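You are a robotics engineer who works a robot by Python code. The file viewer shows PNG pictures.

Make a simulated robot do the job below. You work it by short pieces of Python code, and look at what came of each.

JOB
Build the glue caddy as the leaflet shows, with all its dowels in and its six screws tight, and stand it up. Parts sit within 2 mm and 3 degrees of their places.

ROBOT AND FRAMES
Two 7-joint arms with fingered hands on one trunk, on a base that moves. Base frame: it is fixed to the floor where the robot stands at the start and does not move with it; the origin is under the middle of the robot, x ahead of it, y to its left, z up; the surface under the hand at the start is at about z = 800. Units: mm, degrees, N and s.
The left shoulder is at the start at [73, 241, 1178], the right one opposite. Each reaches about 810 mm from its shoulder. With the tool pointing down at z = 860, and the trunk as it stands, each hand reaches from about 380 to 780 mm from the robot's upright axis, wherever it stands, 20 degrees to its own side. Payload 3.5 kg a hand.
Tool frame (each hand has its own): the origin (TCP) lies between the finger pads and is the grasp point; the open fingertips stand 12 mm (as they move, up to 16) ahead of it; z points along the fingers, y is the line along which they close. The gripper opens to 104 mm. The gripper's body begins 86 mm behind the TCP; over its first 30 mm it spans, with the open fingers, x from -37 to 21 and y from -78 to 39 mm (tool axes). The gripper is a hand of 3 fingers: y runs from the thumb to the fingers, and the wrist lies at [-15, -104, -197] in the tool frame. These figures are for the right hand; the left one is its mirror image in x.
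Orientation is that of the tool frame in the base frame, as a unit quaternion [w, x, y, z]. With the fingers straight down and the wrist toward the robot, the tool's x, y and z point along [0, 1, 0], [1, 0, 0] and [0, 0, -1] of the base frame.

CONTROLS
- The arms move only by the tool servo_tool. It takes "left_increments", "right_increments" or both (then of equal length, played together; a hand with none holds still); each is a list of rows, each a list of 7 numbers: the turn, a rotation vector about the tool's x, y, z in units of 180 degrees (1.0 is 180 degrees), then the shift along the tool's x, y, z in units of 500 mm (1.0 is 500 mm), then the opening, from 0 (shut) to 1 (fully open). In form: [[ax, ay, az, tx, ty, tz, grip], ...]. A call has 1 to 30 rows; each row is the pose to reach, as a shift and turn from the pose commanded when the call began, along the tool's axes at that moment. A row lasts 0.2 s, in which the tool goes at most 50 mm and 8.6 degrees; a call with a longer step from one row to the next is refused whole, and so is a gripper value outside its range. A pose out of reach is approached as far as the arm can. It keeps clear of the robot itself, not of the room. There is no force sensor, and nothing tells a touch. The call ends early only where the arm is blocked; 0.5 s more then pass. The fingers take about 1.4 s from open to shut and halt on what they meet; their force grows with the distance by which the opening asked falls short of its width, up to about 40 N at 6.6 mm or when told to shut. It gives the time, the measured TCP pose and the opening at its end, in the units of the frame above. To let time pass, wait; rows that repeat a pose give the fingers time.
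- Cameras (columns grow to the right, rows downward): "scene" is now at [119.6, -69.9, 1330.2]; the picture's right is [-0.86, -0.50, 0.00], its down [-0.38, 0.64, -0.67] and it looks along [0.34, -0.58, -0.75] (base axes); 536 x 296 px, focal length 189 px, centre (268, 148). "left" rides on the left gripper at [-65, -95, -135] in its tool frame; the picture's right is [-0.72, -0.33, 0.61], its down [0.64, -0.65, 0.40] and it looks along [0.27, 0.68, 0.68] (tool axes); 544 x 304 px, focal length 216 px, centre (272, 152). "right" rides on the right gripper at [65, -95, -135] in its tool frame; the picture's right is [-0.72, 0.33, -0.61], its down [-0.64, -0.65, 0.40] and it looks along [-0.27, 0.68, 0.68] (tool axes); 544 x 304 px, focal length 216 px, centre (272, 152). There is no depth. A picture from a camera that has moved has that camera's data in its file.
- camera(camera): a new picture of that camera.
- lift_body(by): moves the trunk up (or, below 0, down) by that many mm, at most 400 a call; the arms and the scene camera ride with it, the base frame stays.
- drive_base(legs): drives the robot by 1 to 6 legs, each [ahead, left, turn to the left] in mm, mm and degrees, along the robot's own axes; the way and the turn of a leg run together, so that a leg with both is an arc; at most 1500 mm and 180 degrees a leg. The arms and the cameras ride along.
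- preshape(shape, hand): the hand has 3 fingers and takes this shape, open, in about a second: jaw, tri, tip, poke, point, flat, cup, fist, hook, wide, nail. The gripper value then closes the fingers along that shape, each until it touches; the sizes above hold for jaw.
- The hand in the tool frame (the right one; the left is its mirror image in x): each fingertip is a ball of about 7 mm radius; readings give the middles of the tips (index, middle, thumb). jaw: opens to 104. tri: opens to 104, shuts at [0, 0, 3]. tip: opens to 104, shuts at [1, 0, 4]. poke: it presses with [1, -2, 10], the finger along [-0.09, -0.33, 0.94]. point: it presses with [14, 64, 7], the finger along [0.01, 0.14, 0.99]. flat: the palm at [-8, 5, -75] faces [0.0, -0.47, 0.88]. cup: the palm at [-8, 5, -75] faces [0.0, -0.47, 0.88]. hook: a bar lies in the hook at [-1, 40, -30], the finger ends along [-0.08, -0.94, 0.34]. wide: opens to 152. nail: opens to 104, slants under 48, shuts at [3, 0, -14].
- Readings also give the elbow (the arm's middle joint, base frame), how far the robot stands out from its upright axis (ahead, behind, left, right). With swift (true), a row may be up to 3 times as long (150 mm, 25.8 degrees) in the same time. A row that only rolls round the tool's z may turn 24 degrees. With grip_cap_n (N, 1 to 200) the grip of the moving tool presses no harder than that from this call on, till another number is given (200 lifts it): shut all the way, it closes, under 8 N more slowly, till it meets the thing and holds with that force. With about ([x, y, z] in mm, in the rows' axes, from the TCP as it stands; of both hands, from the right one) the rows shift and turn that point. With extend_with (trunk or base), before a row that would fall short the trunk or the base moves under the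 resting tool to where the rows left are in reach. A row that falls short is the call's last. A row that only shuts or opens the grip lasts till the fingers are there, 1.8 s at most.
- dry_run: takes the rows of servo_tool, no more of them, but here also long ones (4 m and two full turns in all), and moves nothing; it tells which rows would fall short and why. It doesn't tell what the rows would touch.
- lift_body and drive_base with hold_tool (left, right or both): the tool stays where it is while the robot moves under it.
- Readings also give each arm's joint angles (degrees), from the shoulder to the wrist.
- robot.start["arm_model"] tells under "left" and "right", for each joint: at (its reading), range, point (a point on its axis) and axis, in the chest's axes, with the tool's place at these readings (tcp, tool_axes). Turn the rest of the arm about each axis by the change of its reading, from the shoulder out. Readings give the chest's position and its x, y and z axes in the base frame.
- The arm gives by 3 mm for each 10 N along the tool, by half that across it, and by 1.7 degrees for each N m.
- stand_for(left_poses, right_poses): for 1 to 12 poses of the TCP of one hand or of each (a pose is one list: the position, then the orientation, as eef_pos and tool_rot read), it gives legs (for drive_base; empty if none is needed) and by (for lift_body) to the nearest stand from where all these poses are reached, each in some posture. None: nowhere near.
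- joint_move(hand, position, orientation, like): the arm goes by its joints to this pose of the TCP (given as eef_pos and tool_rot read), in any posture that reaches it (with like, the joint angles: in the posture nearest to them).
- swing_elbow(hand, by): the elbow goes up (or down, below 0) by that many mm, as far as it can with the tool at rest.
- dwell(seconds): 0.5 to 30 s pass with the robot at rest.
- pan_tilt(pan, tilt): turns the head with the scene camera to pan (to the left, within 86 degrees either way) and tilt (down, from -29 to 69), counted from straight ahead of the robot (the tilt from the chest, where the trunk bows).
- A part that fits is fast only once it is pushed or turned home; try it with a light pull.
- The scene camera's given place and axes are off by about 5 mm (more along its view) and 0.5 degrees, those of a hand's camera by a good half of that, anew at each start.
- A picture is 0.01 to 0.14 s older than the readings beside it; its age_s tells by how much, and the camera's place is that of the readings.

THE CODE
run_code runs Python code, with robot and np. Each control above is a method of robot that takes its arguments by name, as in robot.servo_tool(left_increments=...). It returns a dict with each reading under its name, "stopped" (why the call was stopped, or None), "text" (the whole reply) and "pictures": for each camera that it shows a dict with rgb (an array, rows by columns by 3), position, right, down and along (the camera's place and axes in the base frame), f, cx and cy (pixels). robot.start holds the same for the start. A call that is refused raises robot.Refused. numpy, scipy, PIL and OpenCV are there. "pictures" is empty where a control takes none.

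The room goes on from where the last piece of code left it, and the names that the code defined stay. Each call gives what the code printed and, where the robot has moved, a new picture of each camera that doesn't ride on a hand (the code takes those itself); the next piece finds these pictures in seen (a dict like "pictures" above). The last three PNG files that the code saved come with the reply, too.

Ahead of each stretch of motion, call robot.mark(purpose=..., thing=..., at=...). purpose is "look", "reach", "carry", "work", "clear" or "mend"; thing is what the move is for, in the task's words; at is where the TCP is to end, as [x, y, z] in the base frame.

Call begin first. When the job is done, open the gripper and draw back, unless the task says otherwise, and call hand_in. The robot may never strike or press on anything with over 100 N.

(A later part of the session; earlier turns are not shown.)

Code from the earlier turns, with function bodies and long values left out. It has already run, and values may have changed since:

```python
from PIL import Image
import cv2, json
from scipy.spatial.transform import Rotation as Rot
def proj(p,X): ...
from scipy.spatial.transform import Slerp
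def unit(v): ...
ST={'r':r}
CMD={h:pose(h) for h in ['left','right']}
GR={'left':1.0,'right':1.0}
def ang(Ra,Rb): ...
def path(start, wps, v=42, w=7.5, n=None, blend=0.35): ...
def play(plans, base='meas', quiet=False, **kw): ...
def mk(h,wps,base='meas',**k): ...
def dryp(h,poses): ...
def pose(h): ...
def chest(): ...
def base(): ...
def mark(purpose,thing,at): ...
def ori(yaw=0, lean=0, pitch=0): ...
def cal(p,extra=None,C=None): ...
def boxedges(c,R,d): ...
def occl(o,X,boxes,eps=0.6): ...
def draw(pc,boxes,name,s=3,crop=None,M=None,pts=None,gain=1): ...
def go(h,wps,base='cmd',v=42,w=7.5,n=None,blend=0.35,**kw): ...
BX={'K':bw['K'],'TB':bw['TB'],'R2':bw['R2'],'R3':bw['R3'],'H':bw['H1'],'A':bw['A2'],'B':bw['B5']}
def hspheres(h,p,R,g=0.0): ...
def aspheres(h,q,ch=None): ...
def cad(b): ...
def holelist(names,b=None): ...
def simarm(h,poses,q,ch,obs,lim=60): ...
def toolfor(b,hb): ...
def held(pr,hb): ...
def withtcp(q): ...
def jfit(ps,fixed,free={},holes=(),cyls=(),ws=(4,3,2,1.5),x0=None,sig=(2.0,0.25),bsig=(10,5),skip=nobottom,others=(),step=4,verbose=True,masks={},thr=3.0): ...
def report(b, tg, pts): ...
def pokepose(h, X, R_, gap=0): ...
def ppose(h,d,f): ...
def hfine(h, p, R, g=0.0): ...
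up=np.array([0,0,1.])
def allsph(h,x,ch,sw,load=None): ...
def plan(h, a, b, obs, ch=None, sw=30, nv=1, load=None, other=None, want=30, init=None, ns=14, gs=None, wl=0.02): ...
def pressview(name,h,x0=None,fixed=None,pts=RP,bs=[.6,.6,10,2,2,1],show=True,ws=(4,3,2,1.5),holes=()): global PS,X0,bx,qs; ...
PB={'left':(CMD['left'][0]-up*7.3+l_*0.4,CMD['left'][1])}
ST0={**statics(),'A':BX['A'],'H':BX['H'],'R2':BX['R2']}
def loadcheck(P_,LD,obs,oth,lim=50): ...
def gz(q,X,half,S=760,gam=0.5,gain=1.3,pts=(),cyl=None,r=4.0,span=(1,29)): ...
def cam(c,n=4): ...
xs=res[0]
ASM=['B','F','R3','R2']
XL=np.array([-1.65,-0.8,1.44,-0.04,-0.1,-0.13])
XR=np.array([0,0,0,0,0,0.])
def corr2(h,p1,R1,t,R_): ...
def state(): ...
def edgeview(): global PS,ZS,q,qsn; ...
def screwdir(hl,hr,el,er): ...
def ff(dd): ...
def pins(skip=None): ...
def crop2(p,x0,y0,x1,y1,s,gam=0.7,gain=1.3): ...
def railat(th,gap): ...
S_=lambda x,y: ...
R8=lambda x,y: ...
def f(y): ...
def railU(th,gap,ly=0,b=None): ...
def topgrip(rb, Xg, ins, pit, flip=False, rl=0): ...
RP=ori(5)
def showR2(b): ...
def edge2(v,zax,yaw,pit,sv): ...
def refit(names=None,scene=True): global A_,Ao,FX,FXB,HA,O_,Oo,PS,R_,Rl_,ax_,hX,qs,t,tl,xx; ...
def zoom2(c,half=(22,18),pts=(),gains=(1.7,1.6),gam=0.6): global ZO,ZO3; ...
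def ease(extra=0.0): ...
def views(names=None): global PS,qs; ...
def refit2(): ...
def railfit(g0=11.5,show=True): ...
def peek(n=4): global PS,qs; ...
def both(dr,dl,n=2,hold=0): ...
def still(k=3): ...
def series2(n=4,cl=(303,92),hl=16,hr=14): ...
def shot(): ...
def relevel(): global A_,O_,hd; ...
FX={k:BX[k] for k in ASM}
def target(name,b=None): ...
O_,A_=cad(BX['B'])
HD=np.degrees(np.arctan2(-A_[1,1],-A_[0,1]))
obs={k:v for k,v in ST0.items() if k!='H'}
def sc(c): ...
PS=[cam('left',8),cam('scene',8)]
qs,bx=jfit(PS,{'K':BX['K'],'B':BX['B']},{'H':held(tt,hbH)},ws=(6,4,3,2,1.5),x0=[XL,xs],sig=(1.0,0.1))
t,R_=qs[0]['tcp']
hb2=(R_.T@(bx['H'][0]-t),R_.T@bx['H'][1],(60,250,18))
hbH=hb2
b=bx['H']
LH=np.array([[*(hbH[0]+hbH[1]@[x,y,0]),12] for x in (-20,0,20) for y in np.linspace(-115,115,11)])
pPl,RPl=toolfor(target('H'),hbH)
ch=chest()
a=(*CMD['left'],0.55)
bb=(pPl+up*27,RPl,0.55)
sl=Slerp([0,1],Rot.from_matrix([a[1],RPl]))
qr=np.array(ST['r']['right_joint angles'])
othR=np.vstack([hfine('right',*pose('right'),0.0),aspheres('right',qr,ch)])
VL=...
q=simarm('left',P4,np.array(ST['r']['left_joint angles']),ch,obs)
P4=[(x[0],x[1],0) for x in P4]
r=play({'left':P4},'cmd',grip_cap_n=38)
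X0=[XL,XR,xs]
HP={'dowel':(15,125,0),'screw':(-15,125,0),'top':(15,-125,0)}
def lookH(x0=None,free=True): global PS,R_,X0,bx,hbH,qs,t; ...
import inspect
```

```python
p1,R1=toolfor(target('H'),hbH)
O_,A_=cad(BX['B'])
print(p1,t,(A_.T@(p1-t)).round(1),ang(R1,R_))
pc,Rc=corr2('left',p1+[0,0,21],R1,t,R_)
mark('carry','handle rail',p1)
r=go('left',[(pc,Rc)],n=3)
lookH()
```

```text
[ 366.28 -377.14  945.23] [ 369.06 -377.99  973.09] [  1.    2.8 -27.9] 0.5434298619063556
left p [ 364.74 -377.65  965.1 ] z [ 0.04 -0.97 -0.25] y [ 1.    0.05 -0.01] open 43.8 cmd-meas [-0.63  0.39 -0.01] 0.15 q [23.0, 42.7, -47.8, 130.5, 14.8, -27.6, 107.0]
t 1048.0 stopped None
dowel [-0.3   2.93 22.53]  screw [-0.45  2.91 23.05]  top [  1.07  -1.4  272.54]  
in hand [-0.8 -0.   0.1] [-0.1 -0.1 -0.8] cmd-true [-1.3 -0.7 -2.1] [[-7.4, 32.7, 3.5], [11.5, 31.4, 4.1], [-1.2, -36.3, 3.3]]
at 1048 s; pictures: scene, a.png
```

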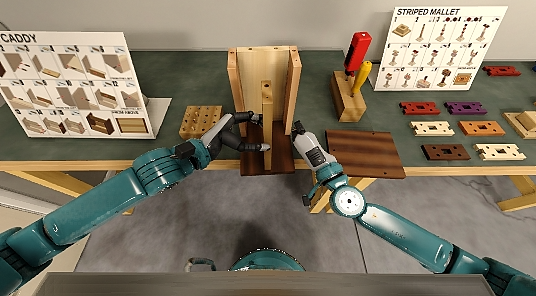

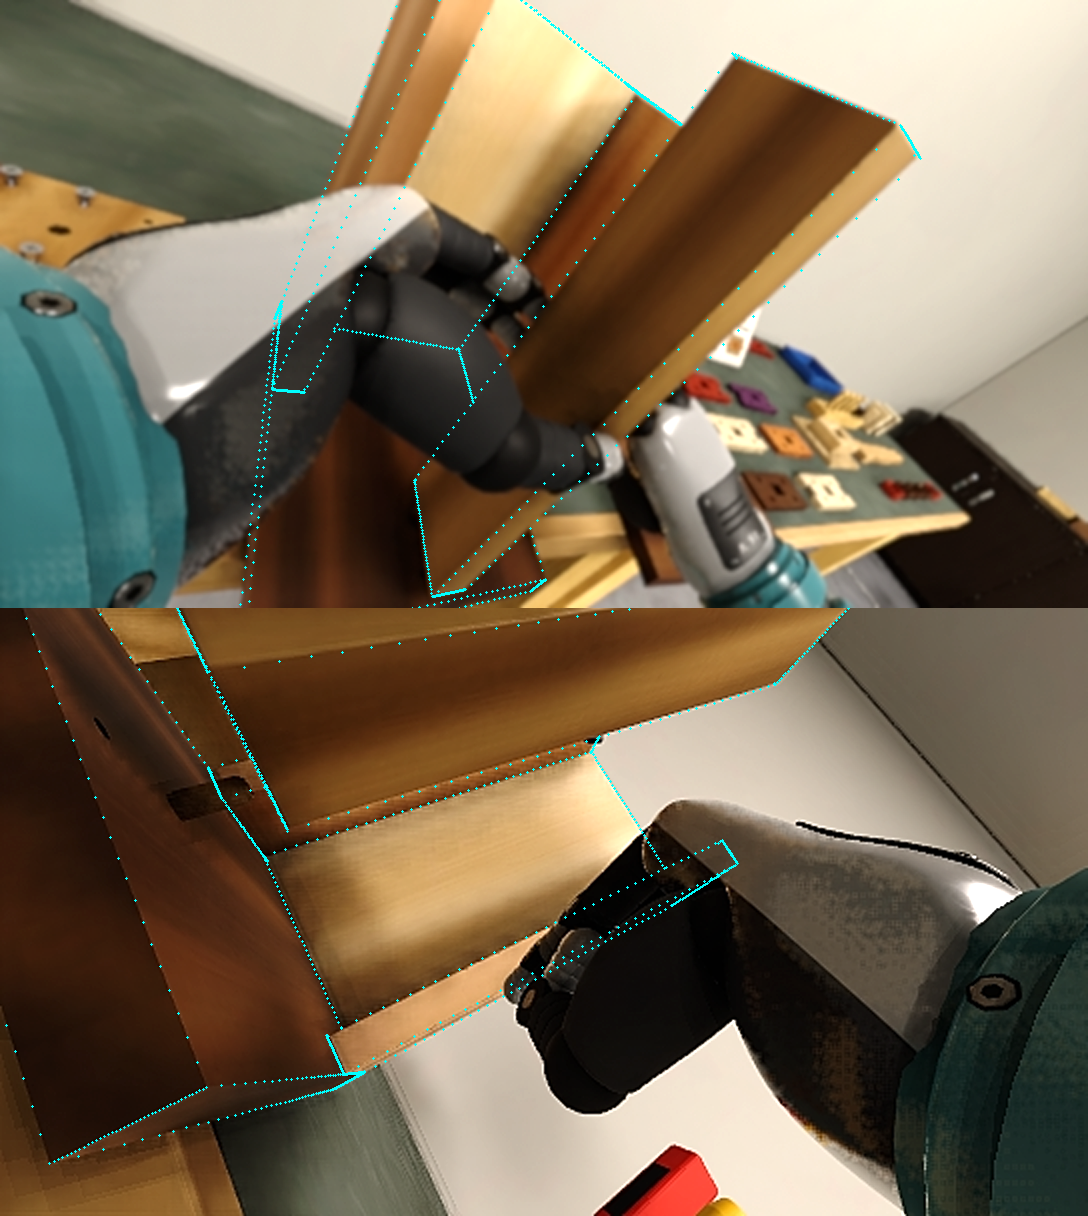

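```python
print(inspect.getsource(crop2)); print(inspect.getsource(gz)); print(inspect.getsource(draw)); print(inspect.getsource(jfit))
lookH()
q=qs[1]
im=q['rgb']
def proj_(q,X):
    d=np.array(X)-q['position']; return np.array([q['cx']+q['f']*d@q['right']/(d@q['along']),q['cy']+q['f']*d@q['down']/(d@q['along'])])
print(q.keys())
```

```text
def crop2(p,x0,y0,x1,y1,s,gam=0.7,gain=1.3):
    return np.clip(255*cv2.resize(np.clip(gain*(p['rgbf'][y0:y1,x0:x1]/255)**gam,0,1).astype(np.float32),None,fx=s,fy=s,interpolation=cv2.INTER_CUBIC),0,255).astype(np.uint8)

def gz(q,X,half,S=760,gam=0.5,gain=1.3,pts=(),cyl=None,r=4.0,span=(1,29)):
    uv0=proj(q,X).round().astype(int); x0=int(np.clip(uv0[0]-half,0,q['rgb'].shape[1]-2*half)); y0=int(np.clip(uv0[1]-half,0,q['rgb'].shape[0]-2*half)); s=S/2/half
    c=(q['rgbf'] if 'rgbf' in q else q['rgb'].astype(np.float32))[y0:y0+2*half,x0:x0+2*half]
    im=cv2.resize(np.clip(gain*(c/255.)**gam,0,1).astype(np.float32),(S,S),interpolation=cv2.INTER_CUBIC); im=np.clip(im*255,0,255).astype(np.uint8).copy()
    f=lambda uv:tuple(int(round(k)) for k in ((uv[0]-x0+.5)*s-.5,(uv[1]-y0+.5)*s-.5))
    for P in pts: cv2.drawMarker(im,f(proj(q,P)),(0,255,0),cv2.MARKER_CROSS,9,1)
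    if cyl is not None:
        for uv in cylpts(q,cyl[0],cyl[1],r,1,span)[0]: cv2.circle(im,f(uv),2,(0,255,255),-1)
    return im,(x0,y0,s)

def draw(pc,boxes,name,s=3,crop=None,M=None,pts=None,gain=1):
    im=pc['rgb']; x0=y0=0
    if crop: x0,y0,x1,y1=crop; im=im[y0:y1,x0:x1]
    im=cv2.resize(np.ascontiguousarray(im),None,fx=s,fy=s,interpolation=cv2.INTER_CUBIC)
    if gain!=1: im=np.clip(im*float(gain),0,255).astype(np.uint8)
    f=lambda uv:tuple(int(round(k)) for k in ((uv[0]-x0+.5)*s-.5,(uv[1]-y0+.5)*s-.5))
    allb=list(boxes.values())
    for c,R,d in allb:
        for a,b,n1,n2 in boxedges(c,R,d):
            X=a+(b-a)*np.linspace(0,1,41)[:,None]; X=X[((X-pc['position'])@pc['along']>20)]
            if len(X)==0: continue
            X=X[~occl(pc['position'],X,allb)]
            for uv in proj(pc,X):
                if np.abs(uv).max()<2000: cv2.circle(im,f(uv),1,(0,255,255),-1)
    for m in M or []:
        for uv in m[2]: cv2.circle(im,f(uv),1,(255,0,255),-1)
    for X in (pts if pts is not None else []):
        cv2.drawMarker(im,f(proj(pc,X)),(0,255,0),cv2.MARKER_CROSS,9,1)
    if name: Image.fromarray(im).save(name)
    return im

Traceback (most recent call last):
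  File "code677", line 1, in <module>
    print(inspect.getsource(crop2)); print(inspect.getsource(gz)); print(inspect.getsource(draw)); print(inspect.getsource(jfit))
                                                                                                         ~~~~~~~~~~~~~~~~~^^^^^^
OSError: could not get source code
at 1048 s; pictures: none, as the robot has not moved
```

```python
lookH()
q=qs[1]
dtop=O_+A_@[0,165,18]; hH=bx['H'][0]+bx['H'][1]@HP['dowel']
print(proj(q,dtop),proj(q,hH),q['position'])
im1,_=gz(q,dtop,50,S=900,gam=0.45,pts=[dtop,hH,O_+A_@[0,165,0],O_+A_@[0,195,0]]+[bx['H'][0]+bx['H'][1]@np.array([a*30,125,b*9]) for a in(-1,1) for b in (-1,1)])
Image.fromarray(im1).save('b.png')
```

```text
dowel [-0.4   3.03 22.55]  screw [-0.58  3.01 23.07]  top [  1.07  -1.38 272.57]  
in hand [0.  0.  0.1] [-0. -0. -0.] cmd-true [-1.3 -0.7 -2.2] [[-7.4, 32.7, 3.5], [11.5, 31.4, 4.1], [-1.2, -36.3, 3.3]]
[123.57  89.76] [130.7   84.94] [ 261.61 -482.53  844.91]
at 1048 s; pictures: a.png, b.png
```

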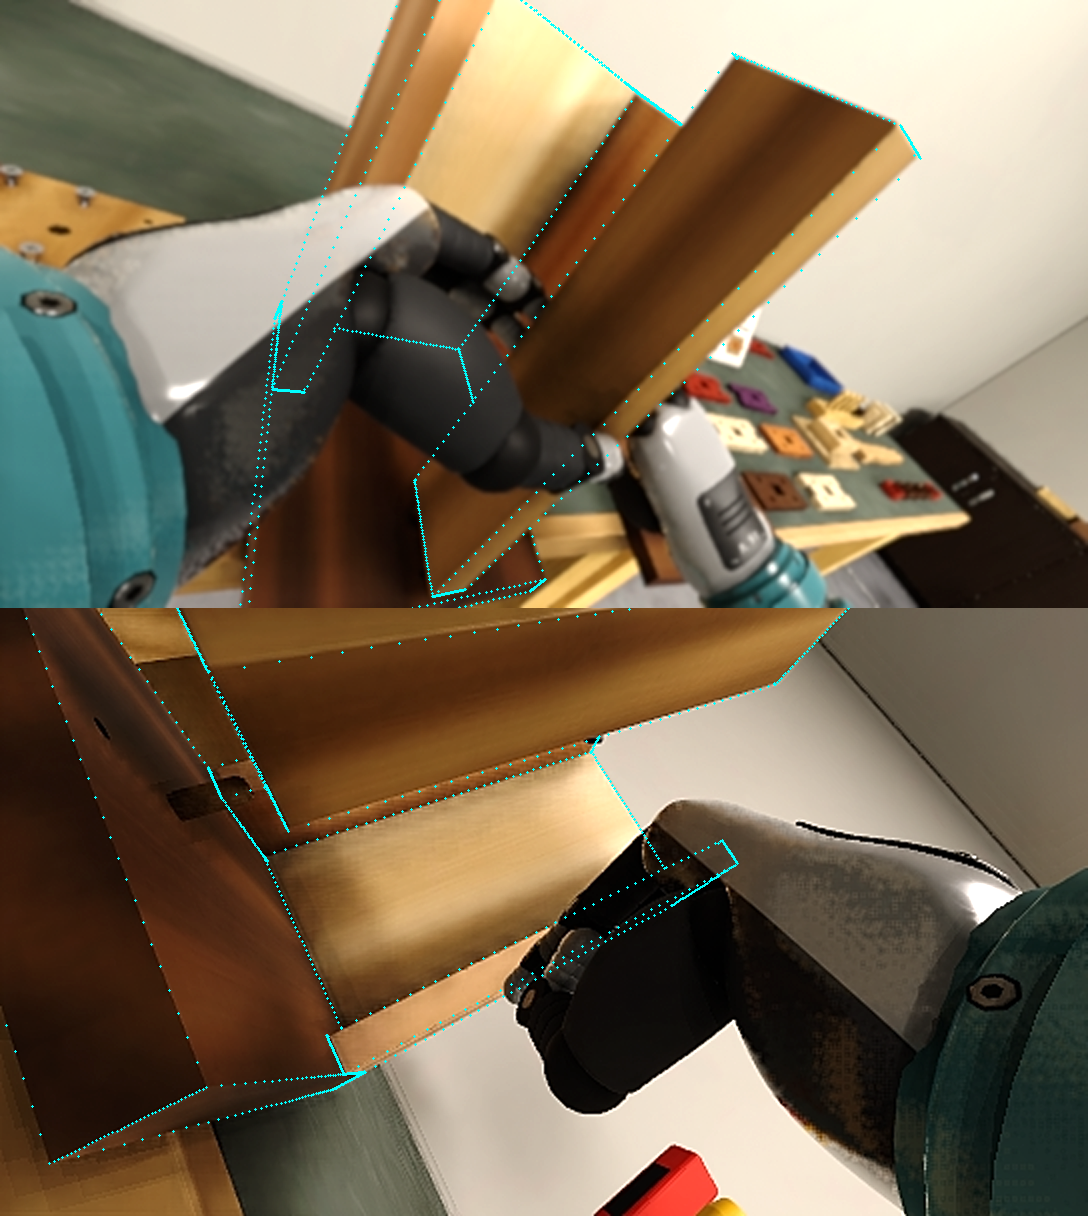

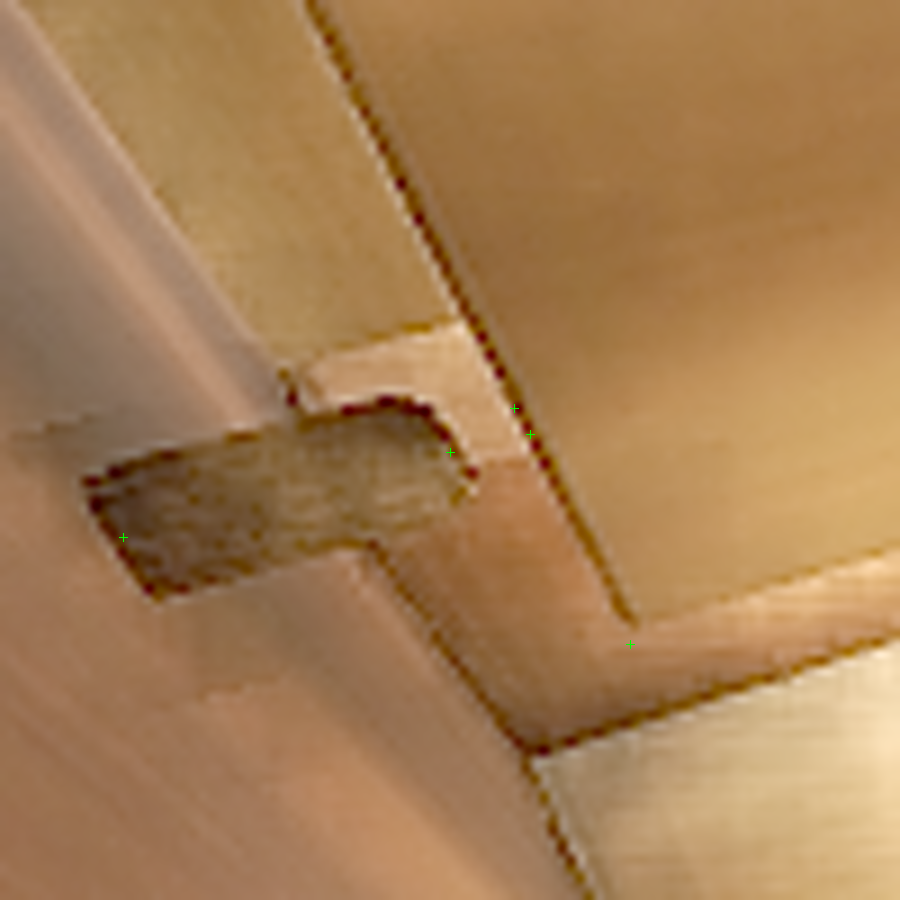

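```python
def ovl(q,boxes,x0,y0,x1,y1,s,gam=0.5,gain=1.25,step=2.0,pts=()):
    im=crop2(q,x0,y0,x1,y1,s,gam,gain).copy()
    f=lambda uv:tuple(int(round(k)) for k in ((uv[0]-x0+.5)*s-.5,(uv[1]-y0+.5)*s-.5))
    allb=list(boxes.values())
    for c,R,d in allb:
        for a,b,n1,n2 in boxedges(c,R,d):
            n=max(int(np.linalg.norm(b-a)/step/4),3)
            X=a+(b-a)*np.linspace(0,1,n)[:,None]; X=X[((X-q['position'])@q['along']>20)]
            if len(X)==0: continue
            X=X[~occl(q['position'],X,allb)]
            for uv in proj(q,X):
                if np.abs(uv).max()<2000: cv2.circle(im,f(uv),1,(0,255,255),-1)
    for P in pts: cv2.drawMarker(im,f(proj(q,P)),(0,255,0),cv2.MARKER_CROSS,9,1)
    return im
Image.fromarray(ovl(qs[0],bx,190,10,480,304,4)).save('a.png')
Image.fromarray(ovl(qs[1],bx,0,0,440,150,3)).save('b.png')
Image.fromarray(ovl(qs[2],bx,215,35,315,185,7)).save('c.png')
print(FX.keys() if hasattr(FX,'keys') else FX, HP)
```

```text
dict_keys(['B', 'F', 'R3', 'R2']) {'dowel': (15, 125, 0), 'screw': (-15, 125, 0), 'top': (15, -125, 0)}
at 1048 s; pictures: a.png, b.png, c.png
```

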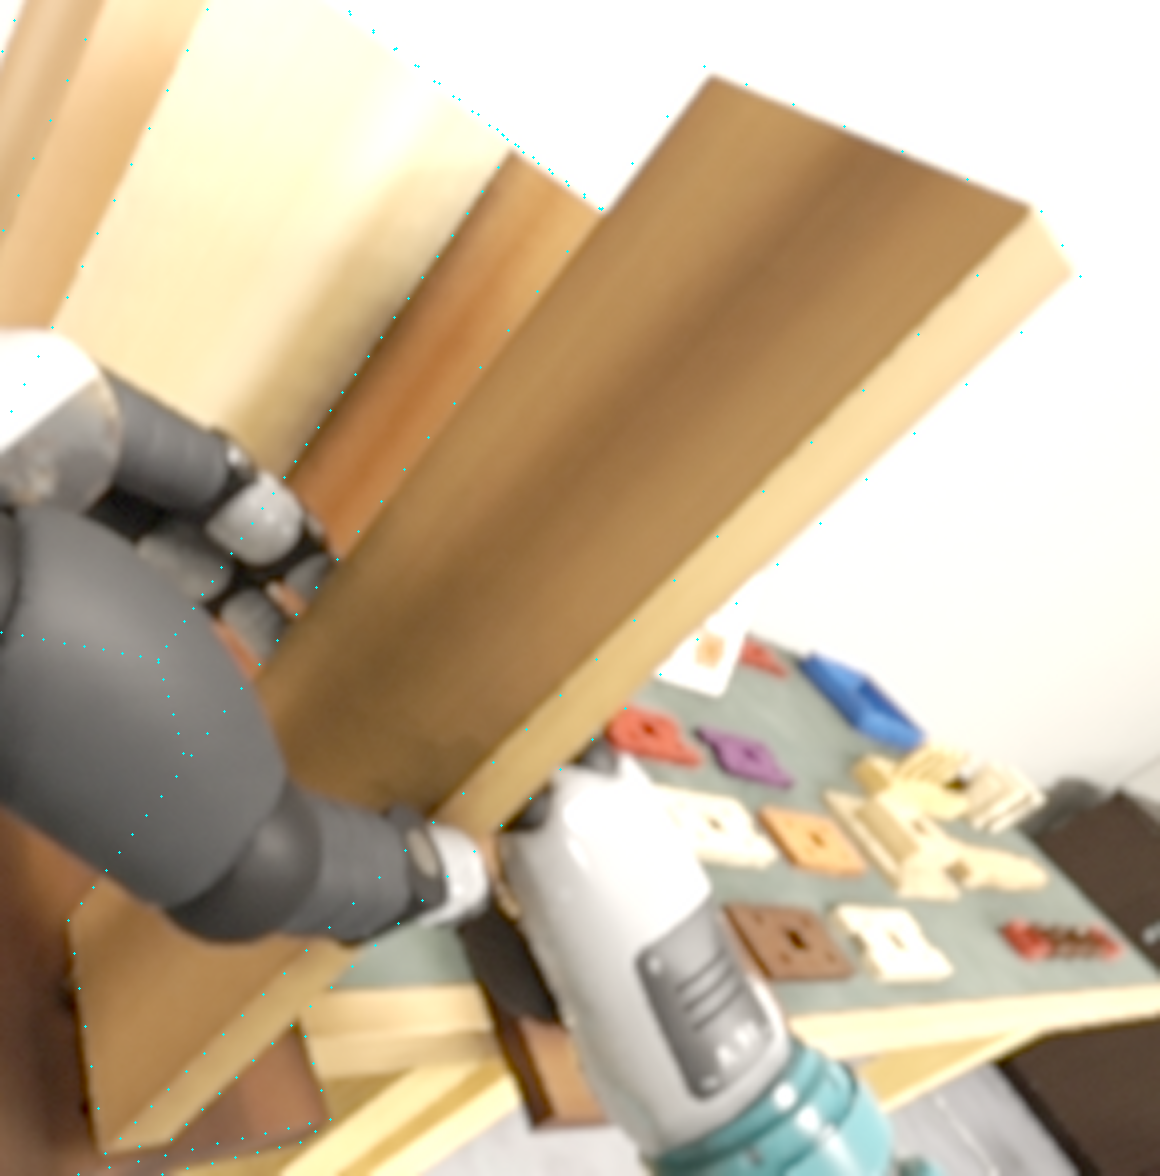

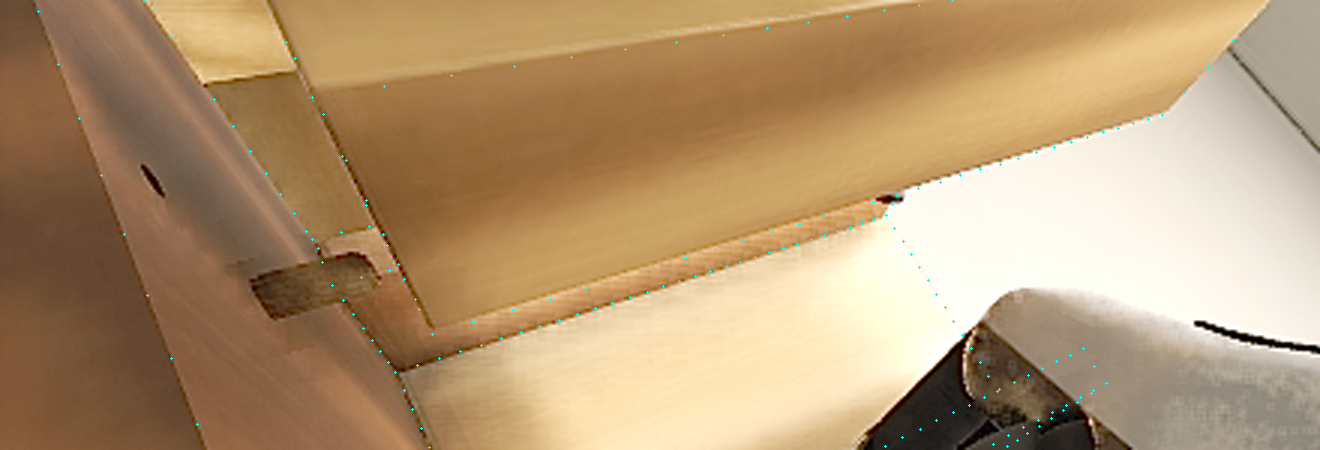

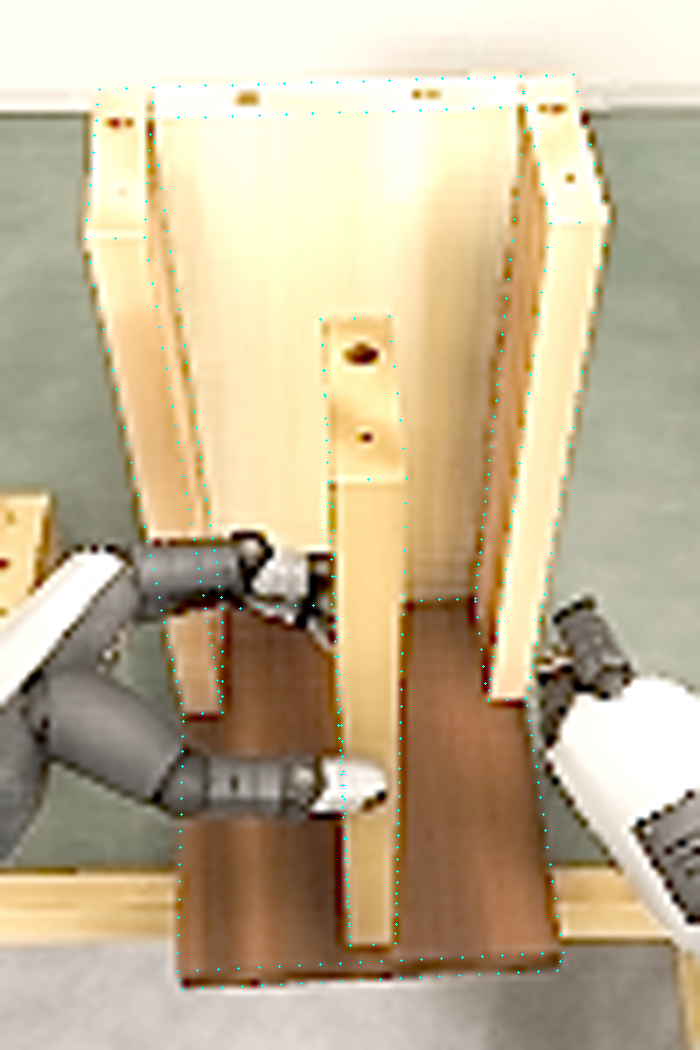

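```python
from scipy.ndimage import map_coordinates
from scipy.optimize import least_squares
def edgepts(q,a,b,s0=0.02,s1=0.98,n=30,w=4.0,lin=True):
    # sub-pixel edge points near the projected segment a-b
    im=q['rgbf']/255.
    if lin: im=im**2.2
    out=[]
    for s in np.linspace(s0,s1,n):
        X=a+(b-a)*s; uv=proj(q,X); tg=unit(proj(q,X+(b-a)*0.01)-uv); nr=np.array([-tg[1],tg[0]])
        if not(3<uv[0]<im.shape[1]-4 and 3<uv[1]<im.shape[0]-4): continue
        ds=np.arange(-w-1,w+1.01,0.25)
        pr=np.mean([[map_coordinates(im[...,c],[uv[1]+ds*nr[1]+k*tg[1],uv[0]+ds*nr[0]+k*tg[0]],order=1,mode='nearest') for c in range(3)] for k in(-1.5,-0.75,0,0.75,1.5)],axis=0)
        g=np.linalg.norm(pr[:,4:]-pr[:,:-4],axis=0); dd=ds[2:-2]; i=np.argmax(g)
        m=np.abs(dd-dd[i])<=1.0; gg=np.clip(g[m]-0.5*g[i],0,None); d=(dd[m]*gg).sum()/gg.sum()
        out.append((s,uv+d*nr,d,g[i]))
    return out
b=bx['H']; print(b[1].round(3),b[2])
def Hc(b,l,Z,X,W=60): # corner in rail coords: l=+-1, Z=+-1 (near +), X=+-1 (top +)
    return b[0]+b[1]@np.array([-Z*W/2,-X*125,l*9])
print(A_.T@(Hc(b,1,1,1)-O_))
ED={1:[((-1,-1,-1),(-1,-1,1),0.02,0.98),((-1,1,-1),(-1,1,1),0.02,0.3),((-1,1,-1),(-1,-1,-1),0.05,0.95),((-1,1,1),(-1,-1,1),0.05,0.95),((1,1,-1),(-1,1,-1),0.1,0.9)],
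    0:[((1,-1,-1),(1,-1,1),0.55,0.98),((1,1,-1),(1,1,1),0.02,0.98),((-1,1,-1),(-1,1,1),0.02,0.98),((1,1,1),(1,-1,1),0.05,0.95),((1,1,-1),(1,-1,-1),0.05,0.95),((1,1,-1),(-1,1,-1),0.2,0.8),((1,1,1),(-1,1,1),0.2,0.8)]}
for k in ED:
    for a_,b_,s0,s1 in ED[k]:
        for lin in (True,False):
            e=edgepts(qs[k],Hc(b,*a_),Hc(b,*b_),s0,s1,14,lin=lin); print(k,a_,b_,lin,np.array([x[2] for x in e]).round(1))
```

```text
[[ 1.   -0.01 -0.06]
 [ 0.06 -0.01  1.  ]
 [-0.01 -1.   -0.01]] (60, 250, 18)
[  9.79 208.64 273.3 ]
1 (-1, -1, -1) (-1, -1, 1) True [ 3.2 -1.3 -1.2 -1.2 -1.1 -0.9 -0.8 -0.9 -0.9 -0.8 -0.7 -0.6 -0.7 -0.7]
1 (-1, -1, -1) (-1, -1, 1) False [ 3.2 -1.3 -1.2 -1.2 -1.1 -1.  -0.9 -0.9 -0.9 -0.8 -0.8 -0.7 -0.7 -0.7]
1 (-1, 1, -1) (-1, 1, 1) True [-2.8 -2.4 -1.8 -2.3 -2.  -1.8 -1.9 -1.9 -1.9 -1.9 -1.6 -1.6 -1.7 -1.4]
1 (-1, 1, -1) (-1, 1, 1) False [-1.6 -2.  -1.7 -2.1 -1.9 -1.7 -1.8 -1.8 -1.8 -1.9 -1.6 -1.5 -1.6 -1.4]
1 (-1, 1, -1) (-1, -1, -1) True [ 0.3  0.3  0.2  0.2  0.1  0.1  0.2  0.1  0.   0.1 -1.8 -0.2 -0.2 -0.2]
1 (-1, 1, -1) (-1, -1, -1) False [ 0.2  0.3  0.2  0.2  0.1  0.2  0.1 -0.   0.   0.  -1.7 -0.3 -0.2 -1.8]
1 (-1, 1, 1) (-1, -1, 1) True [ 0.1  0.1  0.1  0.1  0.  -0.1 -0.1 -0.2 -0.2]
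1 (-1, 1, 1) (-1, -1, 1) False [ 0.1  0.1  0.   0.  -0.1 -0.1 -0.1 -0.1 -0.1]
1 (1, 1, -1) (-1, 1, -1) True [ 0.1  0.2  0.3  0.3  0.3  0.3  0.4  0.4  0.3 -2.   0.9 -2. ]
1 (1, 1, -1) (-1, 1, -1) False [ 0.   0.2  0.2  0.2  0.3  0.3  0.4  0.3  0.3 -1.9  0.9 -1.9]
0 (1, -1, -1) (1, -1, 1) True [1.1 0.7 0.8 1.1 1.  1.1 1.  1.1 1.2 1.2 1.2 1.3 1.3 1.4]
0 (1, -1, -1) (1, -1, 1) False [-2.2  1.   1.   1.2  1.1  1.2  1.1  1.2  1.4  1.4  1.5  1.8  1.8  1.8]
0 (1, 1, -1) (1, 1, 1) True [ 2.4 -0.4 -0.4 -0.3 -0.3  2.5  4.3  3.9 -1.  -0.9 -0.8 -0.8 -0.9 -1. ]
0 (1, 1, -1) (1, 1, 1) False [ 2.5 -0.5 -0.5 -0.5 -0.4  1.7  4.4  3.  -1.3 -1.1 -1.1 -1.  -1.2 -1.3]
0 (-1, 1, -1) (-1, 1, 1) True [-0.6 -0.7 -0.6 -0.9  4.1  1.3  2.7 -0.8  4.1 -1.  -1.1 -1.1 -1.1 -1.2]
0 (-1, 1, -1) (-1, 1, 1) False [-0.3 -0.3 -0.4 -0.6  4.1  0.6  2.4 -0.2  3.8 -1.  -1.3 -1.3 -1.3 -1.4]
0 (1, 1, 1) (1, -1, 1) True [ 0.9  0.7  0.6  0.5  0.5  0.3  0.3  0.2 -0.   0.1 -0.2 -0.2 -0.2 -0.4]
0 (1, 1, 1) (1, -1, 1) False [ 0.4  0.2  0.2  0.  -0.1 -0.2 -0.3 -0.3 -0.5 -0.4 -0.5 -0.5 -0.7 -0.8]
0 (1, 1, -1) (1, -1, -1) True [-0.8 -0.9 -0.6 -0.7 -0.3 -0.5 -0.3 -0.  -0.1 -0.  -0.3  0.1  0.1  0.2]
0 (1, 1, -1) (1, -1, -1) False [-1.2 -1.3 -1.2 -1.3 -0.9 -1.  -0.8 -0.6 -0.6 -0.6 -0.8 -0.2 -0.3 -0.1]
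0 (1, 1, -1) (-1, 1, -1) True [-0.1 -0.1 -0.1 -0.1 -0.1 -0.1 -0.  -0.1  0.   0.1  0.1  0.1  0.2  0.1]
0 (1, 1, -1) (-1, 1, -1) False [0.2 0.2 0.1 0.2 0.2 0.2 0.2 0.3 0.3 0.4 0.4 0.5 0.5 0.5]
0 (1, 1, 1) (-1, 1, 1) True [1.  1.  1.  1.  1.2 1.2 1.1 1.  1.  0.9 0.8 0.7 0.7 0.7]
0 (1, 1, 1) (-1, 1, 1) False [1.2 1.  1.2 1.2 1.2 1.2 1.2 1.2 1.1 1.  1.  0.8 0.8 1. ]
at 1048 s; pictures: none, as the robot has not moved
```

```python
def rays(q,uvs):
    uvs=np.array(uvs); d=q['along'][None]+((uvs[:,0]-q['cx'])/q['f'])[:,None]*q['right'][None]+((uvs[:,1]-q['cy'])/q['f'])[:,None]*q['down'][None]
    return d
def lineres(q,a,b,uvs):
    n=np.cross(a-q['position'],b-q['position']); n2=np.array([n@q['right'],n@q['down']]); return (rays(q,uvs)@n)/np.linalg.norm(n2)*q['f']
obs=[]
for k in ED:
    for a_,b_,s0,s1 in ED[k]:
        e=edgepts(qs[k],Hc(b,*a_),Hc(b,*b_),s0,s1,20); d=np.array([x[2] for x in e]); m=np.abs(d-np.median(d))<1.0
        obs.append((k,a_,b_,[x[1] for x,mm in zip(e,m) if mm]))
def fitH(W=None,use=(0,1),L=None):
    def mkb(x): return (b[0]+x[:3],Rot.from_rotvec(np.radians(x[3:6])).as_matrix()@b[1],b[2])
    def res(x):
        bb=mkb(x); w=W or 60+x[6]; return np.concatenate([lineres(qs[k],Hc(bb,*a_,W=w),Hc(bb,*b_,W=w),u) for k,a_,b_,u in obs if k in use]+[[x[6]*0.01]])
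    s=least_squares(res,np.zeros(7),loss='soft_l1',f_scale=0.3); bb=mkb(s.x)
    print('W',W or round(60+s.x[6],2),'rms',np.sqrt(np.mean(s.fun**2)).round(2),end=' ')
    for k,v in HP.items(): print(k,(A_.T@(bb[0]+bb[1]@v-O_)-[0,195 if k=='screw' else 165,0]).round(2),end='  ')
    print(); return bb
for W in(60,None):
    for use in((0,1),(0,),(1,)):
        if W is None and len(use)==1: continue
        print(use,end=' '); fitH(W,use)
print([ (q['x']).round(2) for q in qs])
```

```text
(0, 1) W 60 rms 0.54 dowel [-0.11  3.05 22.43]  screw [ 0.14  3.02 22.97]  top [  1.02  -1.53 272.46]  
(0,) W 60 rms 0.34 dowel [ 0.21  3.27 23.06]  screw [ 0.3   3.25 23.91]  top [ -2.51  -3.92 273.01]  
(1,) W 60 rms 0.14 dowel [ 0.54  3.13 22.61]  screw [ 0.34  3.11 23.02]  top [  1.1   -0.36 272.65]  
(0, 1) W 58.43 rms 0.28 dowel [-0.17  3.82 22.43]  screw [ 0.11  3.8  23.  ]  top [  1.09  -1.03 272.44]  
[array([ 0.64, -1.81, -0.46, -0.23,  0.14,  0.05]), array([ 0.89,  0.29, -1.85,  0.12,  0.18, -0.01]), array([ 1.54, -0.99, -2.68, -0.06, -0.12, -0.06])]
at 1048 s; pictures: none, as the robot has not moved
```

```python
bb=fitH(60); t,R_=qs[0]['tcp']; hbH=(R_.T@(bb[0]-t),R_.T@bb[1],hbH[2])
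p1,R1=toolfor(target('H'),hbH)
pc,Rc=corr2('left',p1+[0,0,19.5],R1,t,R_); print(pc-CMD['left'][0],ang(Rc,CMD['left'][1]))
r=go('left',[(pc,Rc)],n=2)
def lookH2(W=60):
    global b,obs,hbH,t,R_
    lookH(); b=bx['H']; obs=[]
    for k in ED:
        for a_,b_,s0,s1 in ED[k]:
            e=edgepts(qs[k],Hc(b,*a_),Hc(b,*b_),s0,s1,20)
            if len(e)<4: continue
            d=np.array([x[2] for x in e]); m=np.abs(d-np.median(d))<1.0
            if m.sum()>2: obs.append((k,a_,b_,[x[1] for x,mm in zip(e,m) if mm]))
    fitH(60,(0,)); fitH(60,(1,)); bb=fitH(W); t,R_=qs[0]['tcp']; hbH=(R_.T@(bb[0]-t),R_.T@bb[1],hbH[2])
    dtop=O_+A_@[0,165,18]
    Image.fromarray(gz(qs[1],dtop,50,S=800,gam=0.45,pts=[dtop,bb[0]+bb[1]@HP['dowel'],O_+A_@[0,165,0],Hc(bb,-1,-1,-1),Hc(bb,-1,1,-1)])[0]).save('a.png')
lookH2()
```

```text
W 60 rms 0.54 dowel [-0.11  3.05 22.43]  screw [ 0.14  3.02 22.97]  top [  1.02  -1.53 272.46]  
[ 0.8  -0.52 -3.14] 1.1718901502126857
left p [ 364.84 -379.01  962.4 ] z [ 0.06 -0.96 -0.26] y [1.   0.06 0.01] open 43.8 cmd-meas [ 0.06  1.23 -0.46] 0.24 q [21.7, 41.6, -47.2, 130.2, 12.6, -27.5, 106.5]
t 1048.8 stopped None
dowel [ 0.9  -0.43 19.58]  screw [ 0.23 -0.46 19.54]  top [ -0.54  -0.21 269.66]  
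in hand [-0.2 -0.2  0.1] [-1.   0.2 -0.4] cmd-true [-1.7 -0.7 -2.1] [[-7.4, 32.7, 3.5], [11.5, 31.4, 4.1], [-1.2, -36.3, 3.3]]
W 60 rms 0.33 dowel [ 0.68 -0.62 20.02]  screw [ 0.44 -0.64 20.23]  top [ -3.74  -2.49 270.06]  
W 60 rms 0.19 dowel [ 2.25 -0.76 19.63]  screw [ 1.81 -0.78 19.44]  top [ -0.45   0.7  269.7 ]  
W 60 rms 0.64 dowel [ 1.12 -0.59 19.46]  screw [ 1.16 -0.62 19.39]  top [ -0.56  -0.11 269.54]
at 1049 s; pictures: scene, a.png
```

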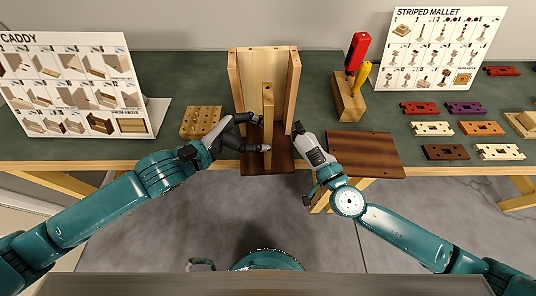

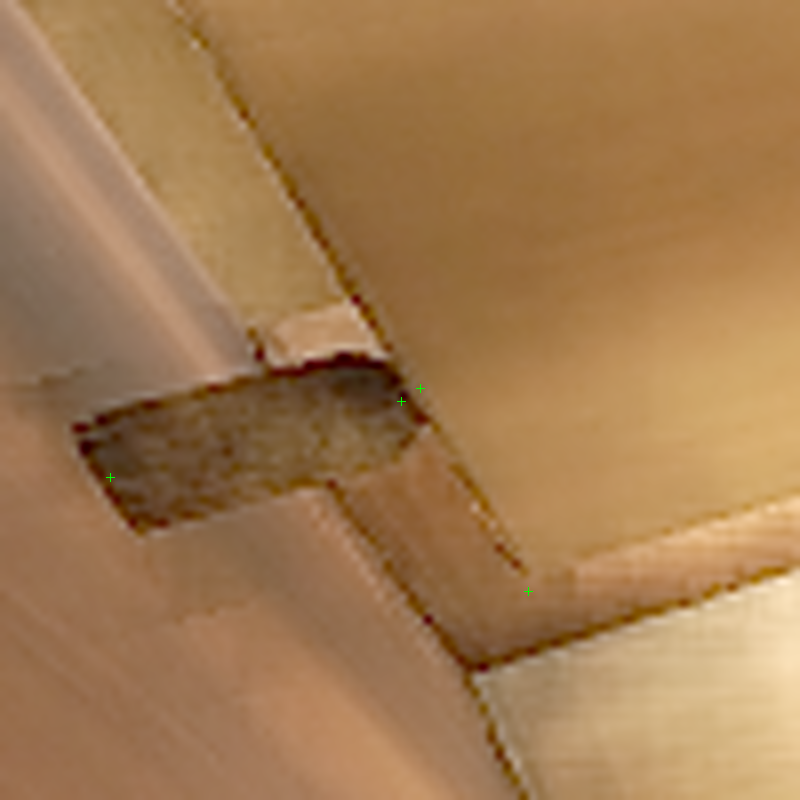

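```python
bb=fitH(None); t,R_=qs[0]['tcp']; hbH=(R_.T@(bb[0]-t),R_.T@bb[1],hbH[2])
p1,R1=toolfor(target('H'),hbH)
pc,Rc=corr2('left',p1+[0,0,18.8],R1,t,R_); print(pc-CMD['left'][0],ang(Rc,CMD['left'][1]))
r=play({'left':[(pc,Rc,GR['left']),(pc,Rc,GR['left']),(pc+[0,0,-2],Rc,GR['left']),(pc+[0,0,-4],Rc,GR['left']),(pc+[0,0,-6],Rc,GR['left'])]},'cmd')
lookH2(None)
```

```text
W 58.39 rms 0.43 dowel [ 1.17  0.26 19.42]  screw [ 1.17  0.24 19.41]  top [ -0.48   0.25 269.5 ]  
[ 0.34 -0.32 -0.7 ] 0.3689827271828266
left p [ 366.24 -378.99  957.2 ] z [ 0.06 -0.97 -0.25] y [1.   0.06 0.01] open 43.8 cmd-meas [-1.    0.9  -1.95] 0.32 q [21.0, 41.4, -47.1, 129.0, 12.3, -25.7, 106.3]
t 1050.1 stopped None
dowel [-0.17 -0.76 15.47]  screw [-0.81 -0.79 15.59]  top [  0.41  -1.82 265.57]  
in hand [-0.7  0.5  0.3] [-1.1  0.2 -0.7] cmd-true [-2.4 -1.  -4.3] [[-7.4, 32.7, 3.5], [11.5, 31.4, 4.1], [-2.5, -35.6, 2.8]]
W 60 rms 0.31 dowel [-0.22 -0.84 16.02]  screw [-0.49 -0.87 16.42]  top [ -3.03  -4.29 266.09]  
W 60 rms 0.17 dowel [ 1.17 -1.12 15.5 ]  screw [ 0.73 -1.15 15.45]  top [  0.36  -0.76 265.6 ]  
W 58.42 rms 0.41 dowel [ 0.11 -0.09 15.32]  screw [ 0.1  -0.12 15.46]  top [  0.41  -1.37 265.42]
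at 1050 s; pictures: scene, a.png
```

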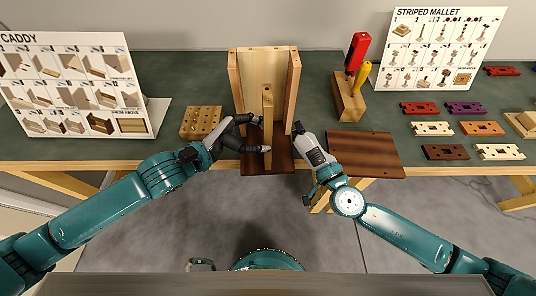

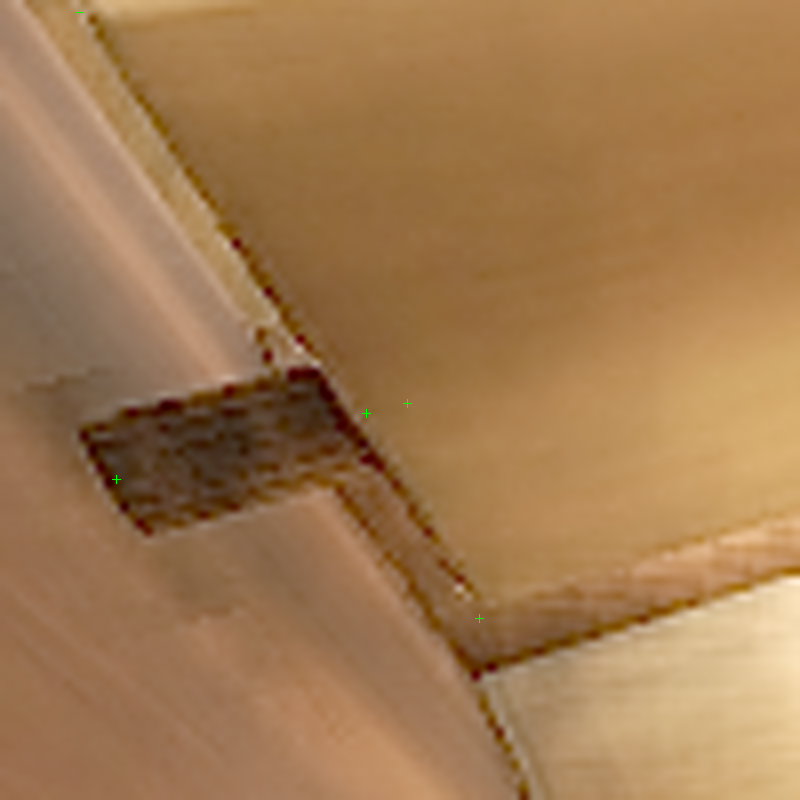

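```python
print(ST0.keys() if hasattr(ST0,'keys') else ST0, HD, base(), chest())
```

```text
dict_keys(['table', 'wall', 'leaflet', 'leafbase', 'strut', 'Kp', 'TB', 'yellow', 'red', 'leaf2', 'A', 'H']) 3.350573465867602 (array([ -48.21, -382.4 ,    0.  ]), -0.29999999999999716) (array([   2.96, -383.44, 1187.1 ]), array([[ 0.99,  0.  ,  0.14],
       [-0.  ,  1.  , -0.  ],
       [-0.14,  0.  ,  0.99]]))
at 1050 s; pictures: none, as the robot has not moved
```

```python
Hnow=(bb[0]+[0,0,-4.1],bb[1],bb[2]); Hnow=held(qs[0]['tcp'],hbH)
obs={k:v for k,v in ST0.items() if k!='H'}; obs.update({n:BX[n] for n in ASM}); obs['H']=Hnow
Xtop=Hnow[0]+Hnow[1]@HP['top']; print(Xtop)
Rp=ori(HD+60,0,25)
offR=CMD['right'][0]-qs[1]['tcp'][0]; print('cmd-true right',offR)
pp=pokepose('right',Xtop,Rp,14)
oth=np.vstack([hspheres('left',*pose('left'),GR['left']),aspheres('left',np.array(ST['r']['left_joints']) if 'left_joints' in ST['r'] else None,chest())]) if False else allsph('left',(*pose('left'),GR['left']),chest(),30)[0]
a=(*CMD['right'],0); b_=(pp,Rp,0)
W_=plan('right',a,b_,obs,other=oth,want=28,init=[(np.array([400,-490,1000.]),Slerp([0,1],Rot.from_matrix([a[1],Rp]))(0.4).as_matrix(),0),(pp+[-5,-45,22],Rp,0)],ns=16)
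P_=mk('right',W_,'cmd'); print([k for k in ST['r'].keys()])
dryp('right',P_)
```

```text
[ 380.14 -382.64 1084.05]
cmd-true right [ 0.74  1.63 -0.74]
via [([409.0, -496.0, 994.0], 9), ([386.0, -422.0, 1115.0], 3)] viol 0.2
['stopped', 'text', 't', 'left_eef_pos', 'left_tool_rot', 'left_opening', 'left_shape', 'left_fingertips', 'left_joint angles', 'left_elbow', 'right_eef_pos', 'right_tool_rot', 'right_opening', 'right_shape', 'right_fingertips', 'right_joint angles', 'right_elbow', "left joints allow a turn about the tool's z of", 'trunk travel left (down, up)', 'robot x, y, heading', 'stands out', 'chest position', 'chest axes', 'head pan, tilt', 'pictures']
every row is in reach
right fingertips at the last pose, as now bent (base frame): [[213.0, -495.0, 1105.0], [201.0, -520.0, 1148.0], [194.0, -507.0, 1143.0]]
at 1050 s; pictures: scene
```

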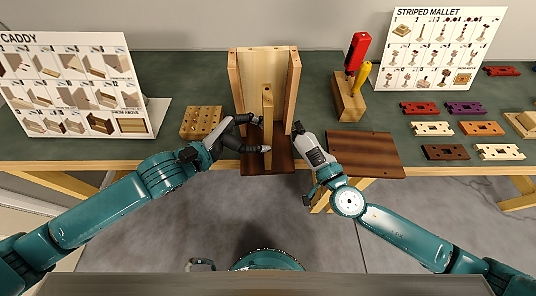

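```python
simarm('right',P_,np.array(ST['r']['right_joint angles']),chest(),obs)
mark('reach','handle rail',pp)
r=play({'right':P_},'cmd')
BX['H']=Hnow
ball=pressview('H','right',x0=None,pts=HP) if False else None
PS=[cam('left',4),cam('right',4),cam('scene',4)]
qs,bx=jfit(PS,FX,{'H':Hnow},ws=(5,4,3,2,1.5),x0=X0,sig=(1.5,0.15),verbose=False)
for k,v in HP.items(): print(k,(A_.T@(bx['H'][0]+bx['H'][1]@v-O_)-[0,195 if k=='screw' else 165,0]).round(2),end='  ')
tR,RR=qs[1]['tcp']; ball=tR+RR@ST['r']['right_fingertips'][0]; print('\nball',(A_.T@(ball-O_)).round(1),CMD['right'][0]-tR)
Image.fromarray(np.vstack([draw(p,bx,None,2,gain=1.1,pts=[ball]) for p in qs[:2]])).save('a.png')
```

```text
n 10 err 0.0 jm 6 [109.  46. -90. 128.  72. -35.  34.] sw 93 elbow [ 248. -821. 1229.] {'R3': (55, 0), 'H': (21, 9)}
right p [ 380.3  -383.54 1108.8 ] z [ 0.19  0.38 -0.91] y [0.41 0.81 0.42] open 0.1 cmd-meas [ 1.25 -0.31 -0.92] 0.2 q [103.9, 45.6, -83.4, 127.7, 72.1, -38.7, 31.6]
t 1052.6 stopped None
dowel [-0.28 -1.08 14.47]  screw [-0.97 -1.11 14.47]  top [  0.36  -1.18 264.59]  
ball [  1.6 160.6 288.4] [-1.63 -0.8  -1.34]
at 1053 s; pictures: scene, a.png
```

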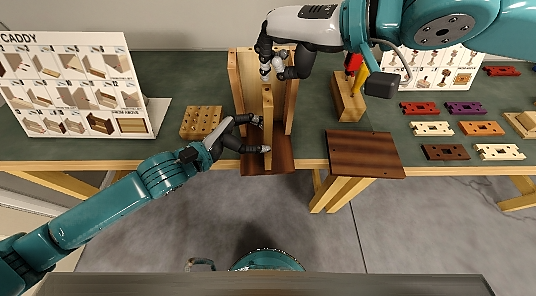

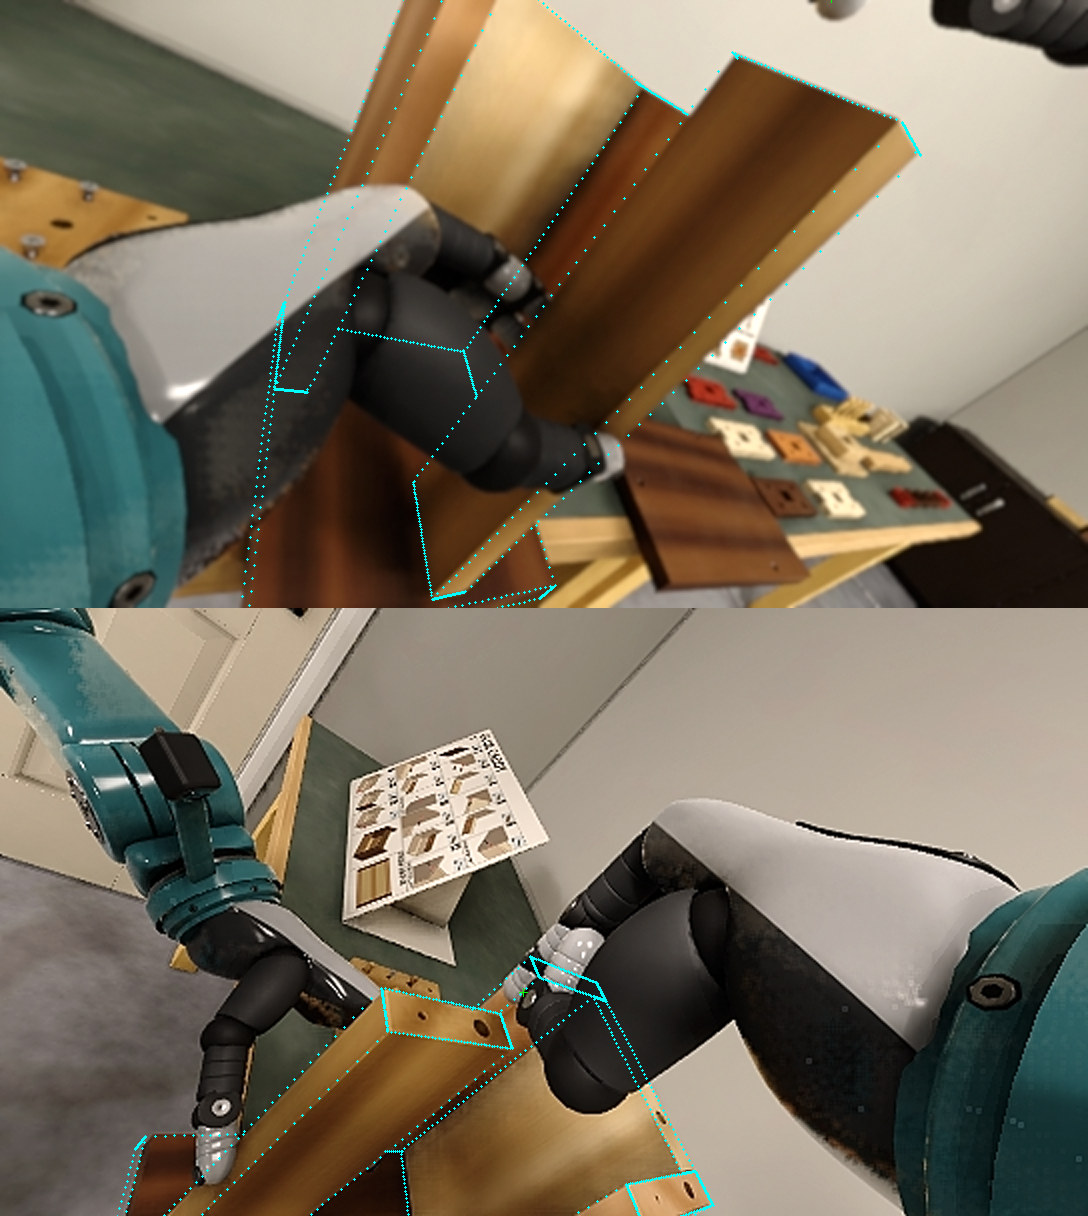

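```python
Xtop=bx['H'][0]+bx['H'][1]@HP['top']
dv=Xtop+[0,0,5.8]-ball; print(dv)
PB['right']=(CMD['right'][0]+dv,CMD['right'][1])
mark('work','handle rail',PB['right'][0]+[0,0,-15])
l0=CMD['left']; gl=GR['left']
Pr=[(PB['right'][0]+[0,0,9],PB['right'][1],0),(PB['right'][0]+[0,0,3],PB['right'][1],0),ppose('right',0,0),ppose('right',0,15),ppose('right',0,30),ppose('right',0,45),ppose('right',0,56),ppose('right',0,56)]
Pl=[(l0[0]+[0,0,-d],l0[1],gl) for d in (0,0,0,0,0,1,2,2)]
r=play({'right':Pr,'left':Pl},'cmd')
def lookP():
    global PS,qs,bx,Hnow,tR,RR,ball
    PS=[cam('left',4),cam('right',4),cam('scene',4)]
    Hnow=held(withtcp(cal(PS[0],X0[0]))['tcp'],hbH)
    qs,bx=jfit(PS,FX,{'H':Hnow},ws=(6,4,3,2,1.5),x0=X0,sig=(1.5,0.15),verbose=False)
    for k,v in HP.items(): print(k,(A_.T@(bx['H'][0]+bx['H'][1]@v-O_)-[0,195 if k=='screw' else 165,0]).round(2),end='  ')
    tR,RR=qs[1]['tcp']; ball=tR+RR@ST['r']['right_fingertips'][0]; print('\nball',(A_.T@(ball-O_)).round(1),'cmd-meas R',(CMD['right'][0]-pose('right')[0]).round(1),'L',(CMD['left'][0]-pose('left')[0]).round(1))
    Image.fromarray(np.vstack([draw(p,bx,None,2,gain=1.1,pts=[ball]) for p in qs[:2]])).save('a.png')
lookP()
```

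```text
[ -3.07  -1.38 -18.01]
right p [ 375.9  -386.03 1082.9 ] z [ 0.2  0.4 -0.9] y [0.4  0.8  0.44] open 0.1 cmd-meas [  1.69  -0.95 -10.56] 1.2 q [100.9, 47.3, -85.7, 130.1, 65.1, -35.7, 34.4]
left p [ 365.14 -378.67  951.5 ] z [ 0.06 -0.97 -0.25] y [1.   0.06 0.  ] open 43.8 cmd-meas [0.1  0.58 1.75] 0.46 q [20.7, 41.3, -47.1, 128.9, 12.3, -25.9, 106.3]
t 1054.2 stopped None
dowel [-0.57 -1.7   9.33]  screw [-1.28 -1.74  9.18]  top [  0.38  -0.58 259.44]  
ball [ -0.8 164.5 263.1] cmd-meas R [  1.7  -0.9 -10.6] L [0.1 0.6 1.7]
at 1054 s; pictures: scene, a.png
```

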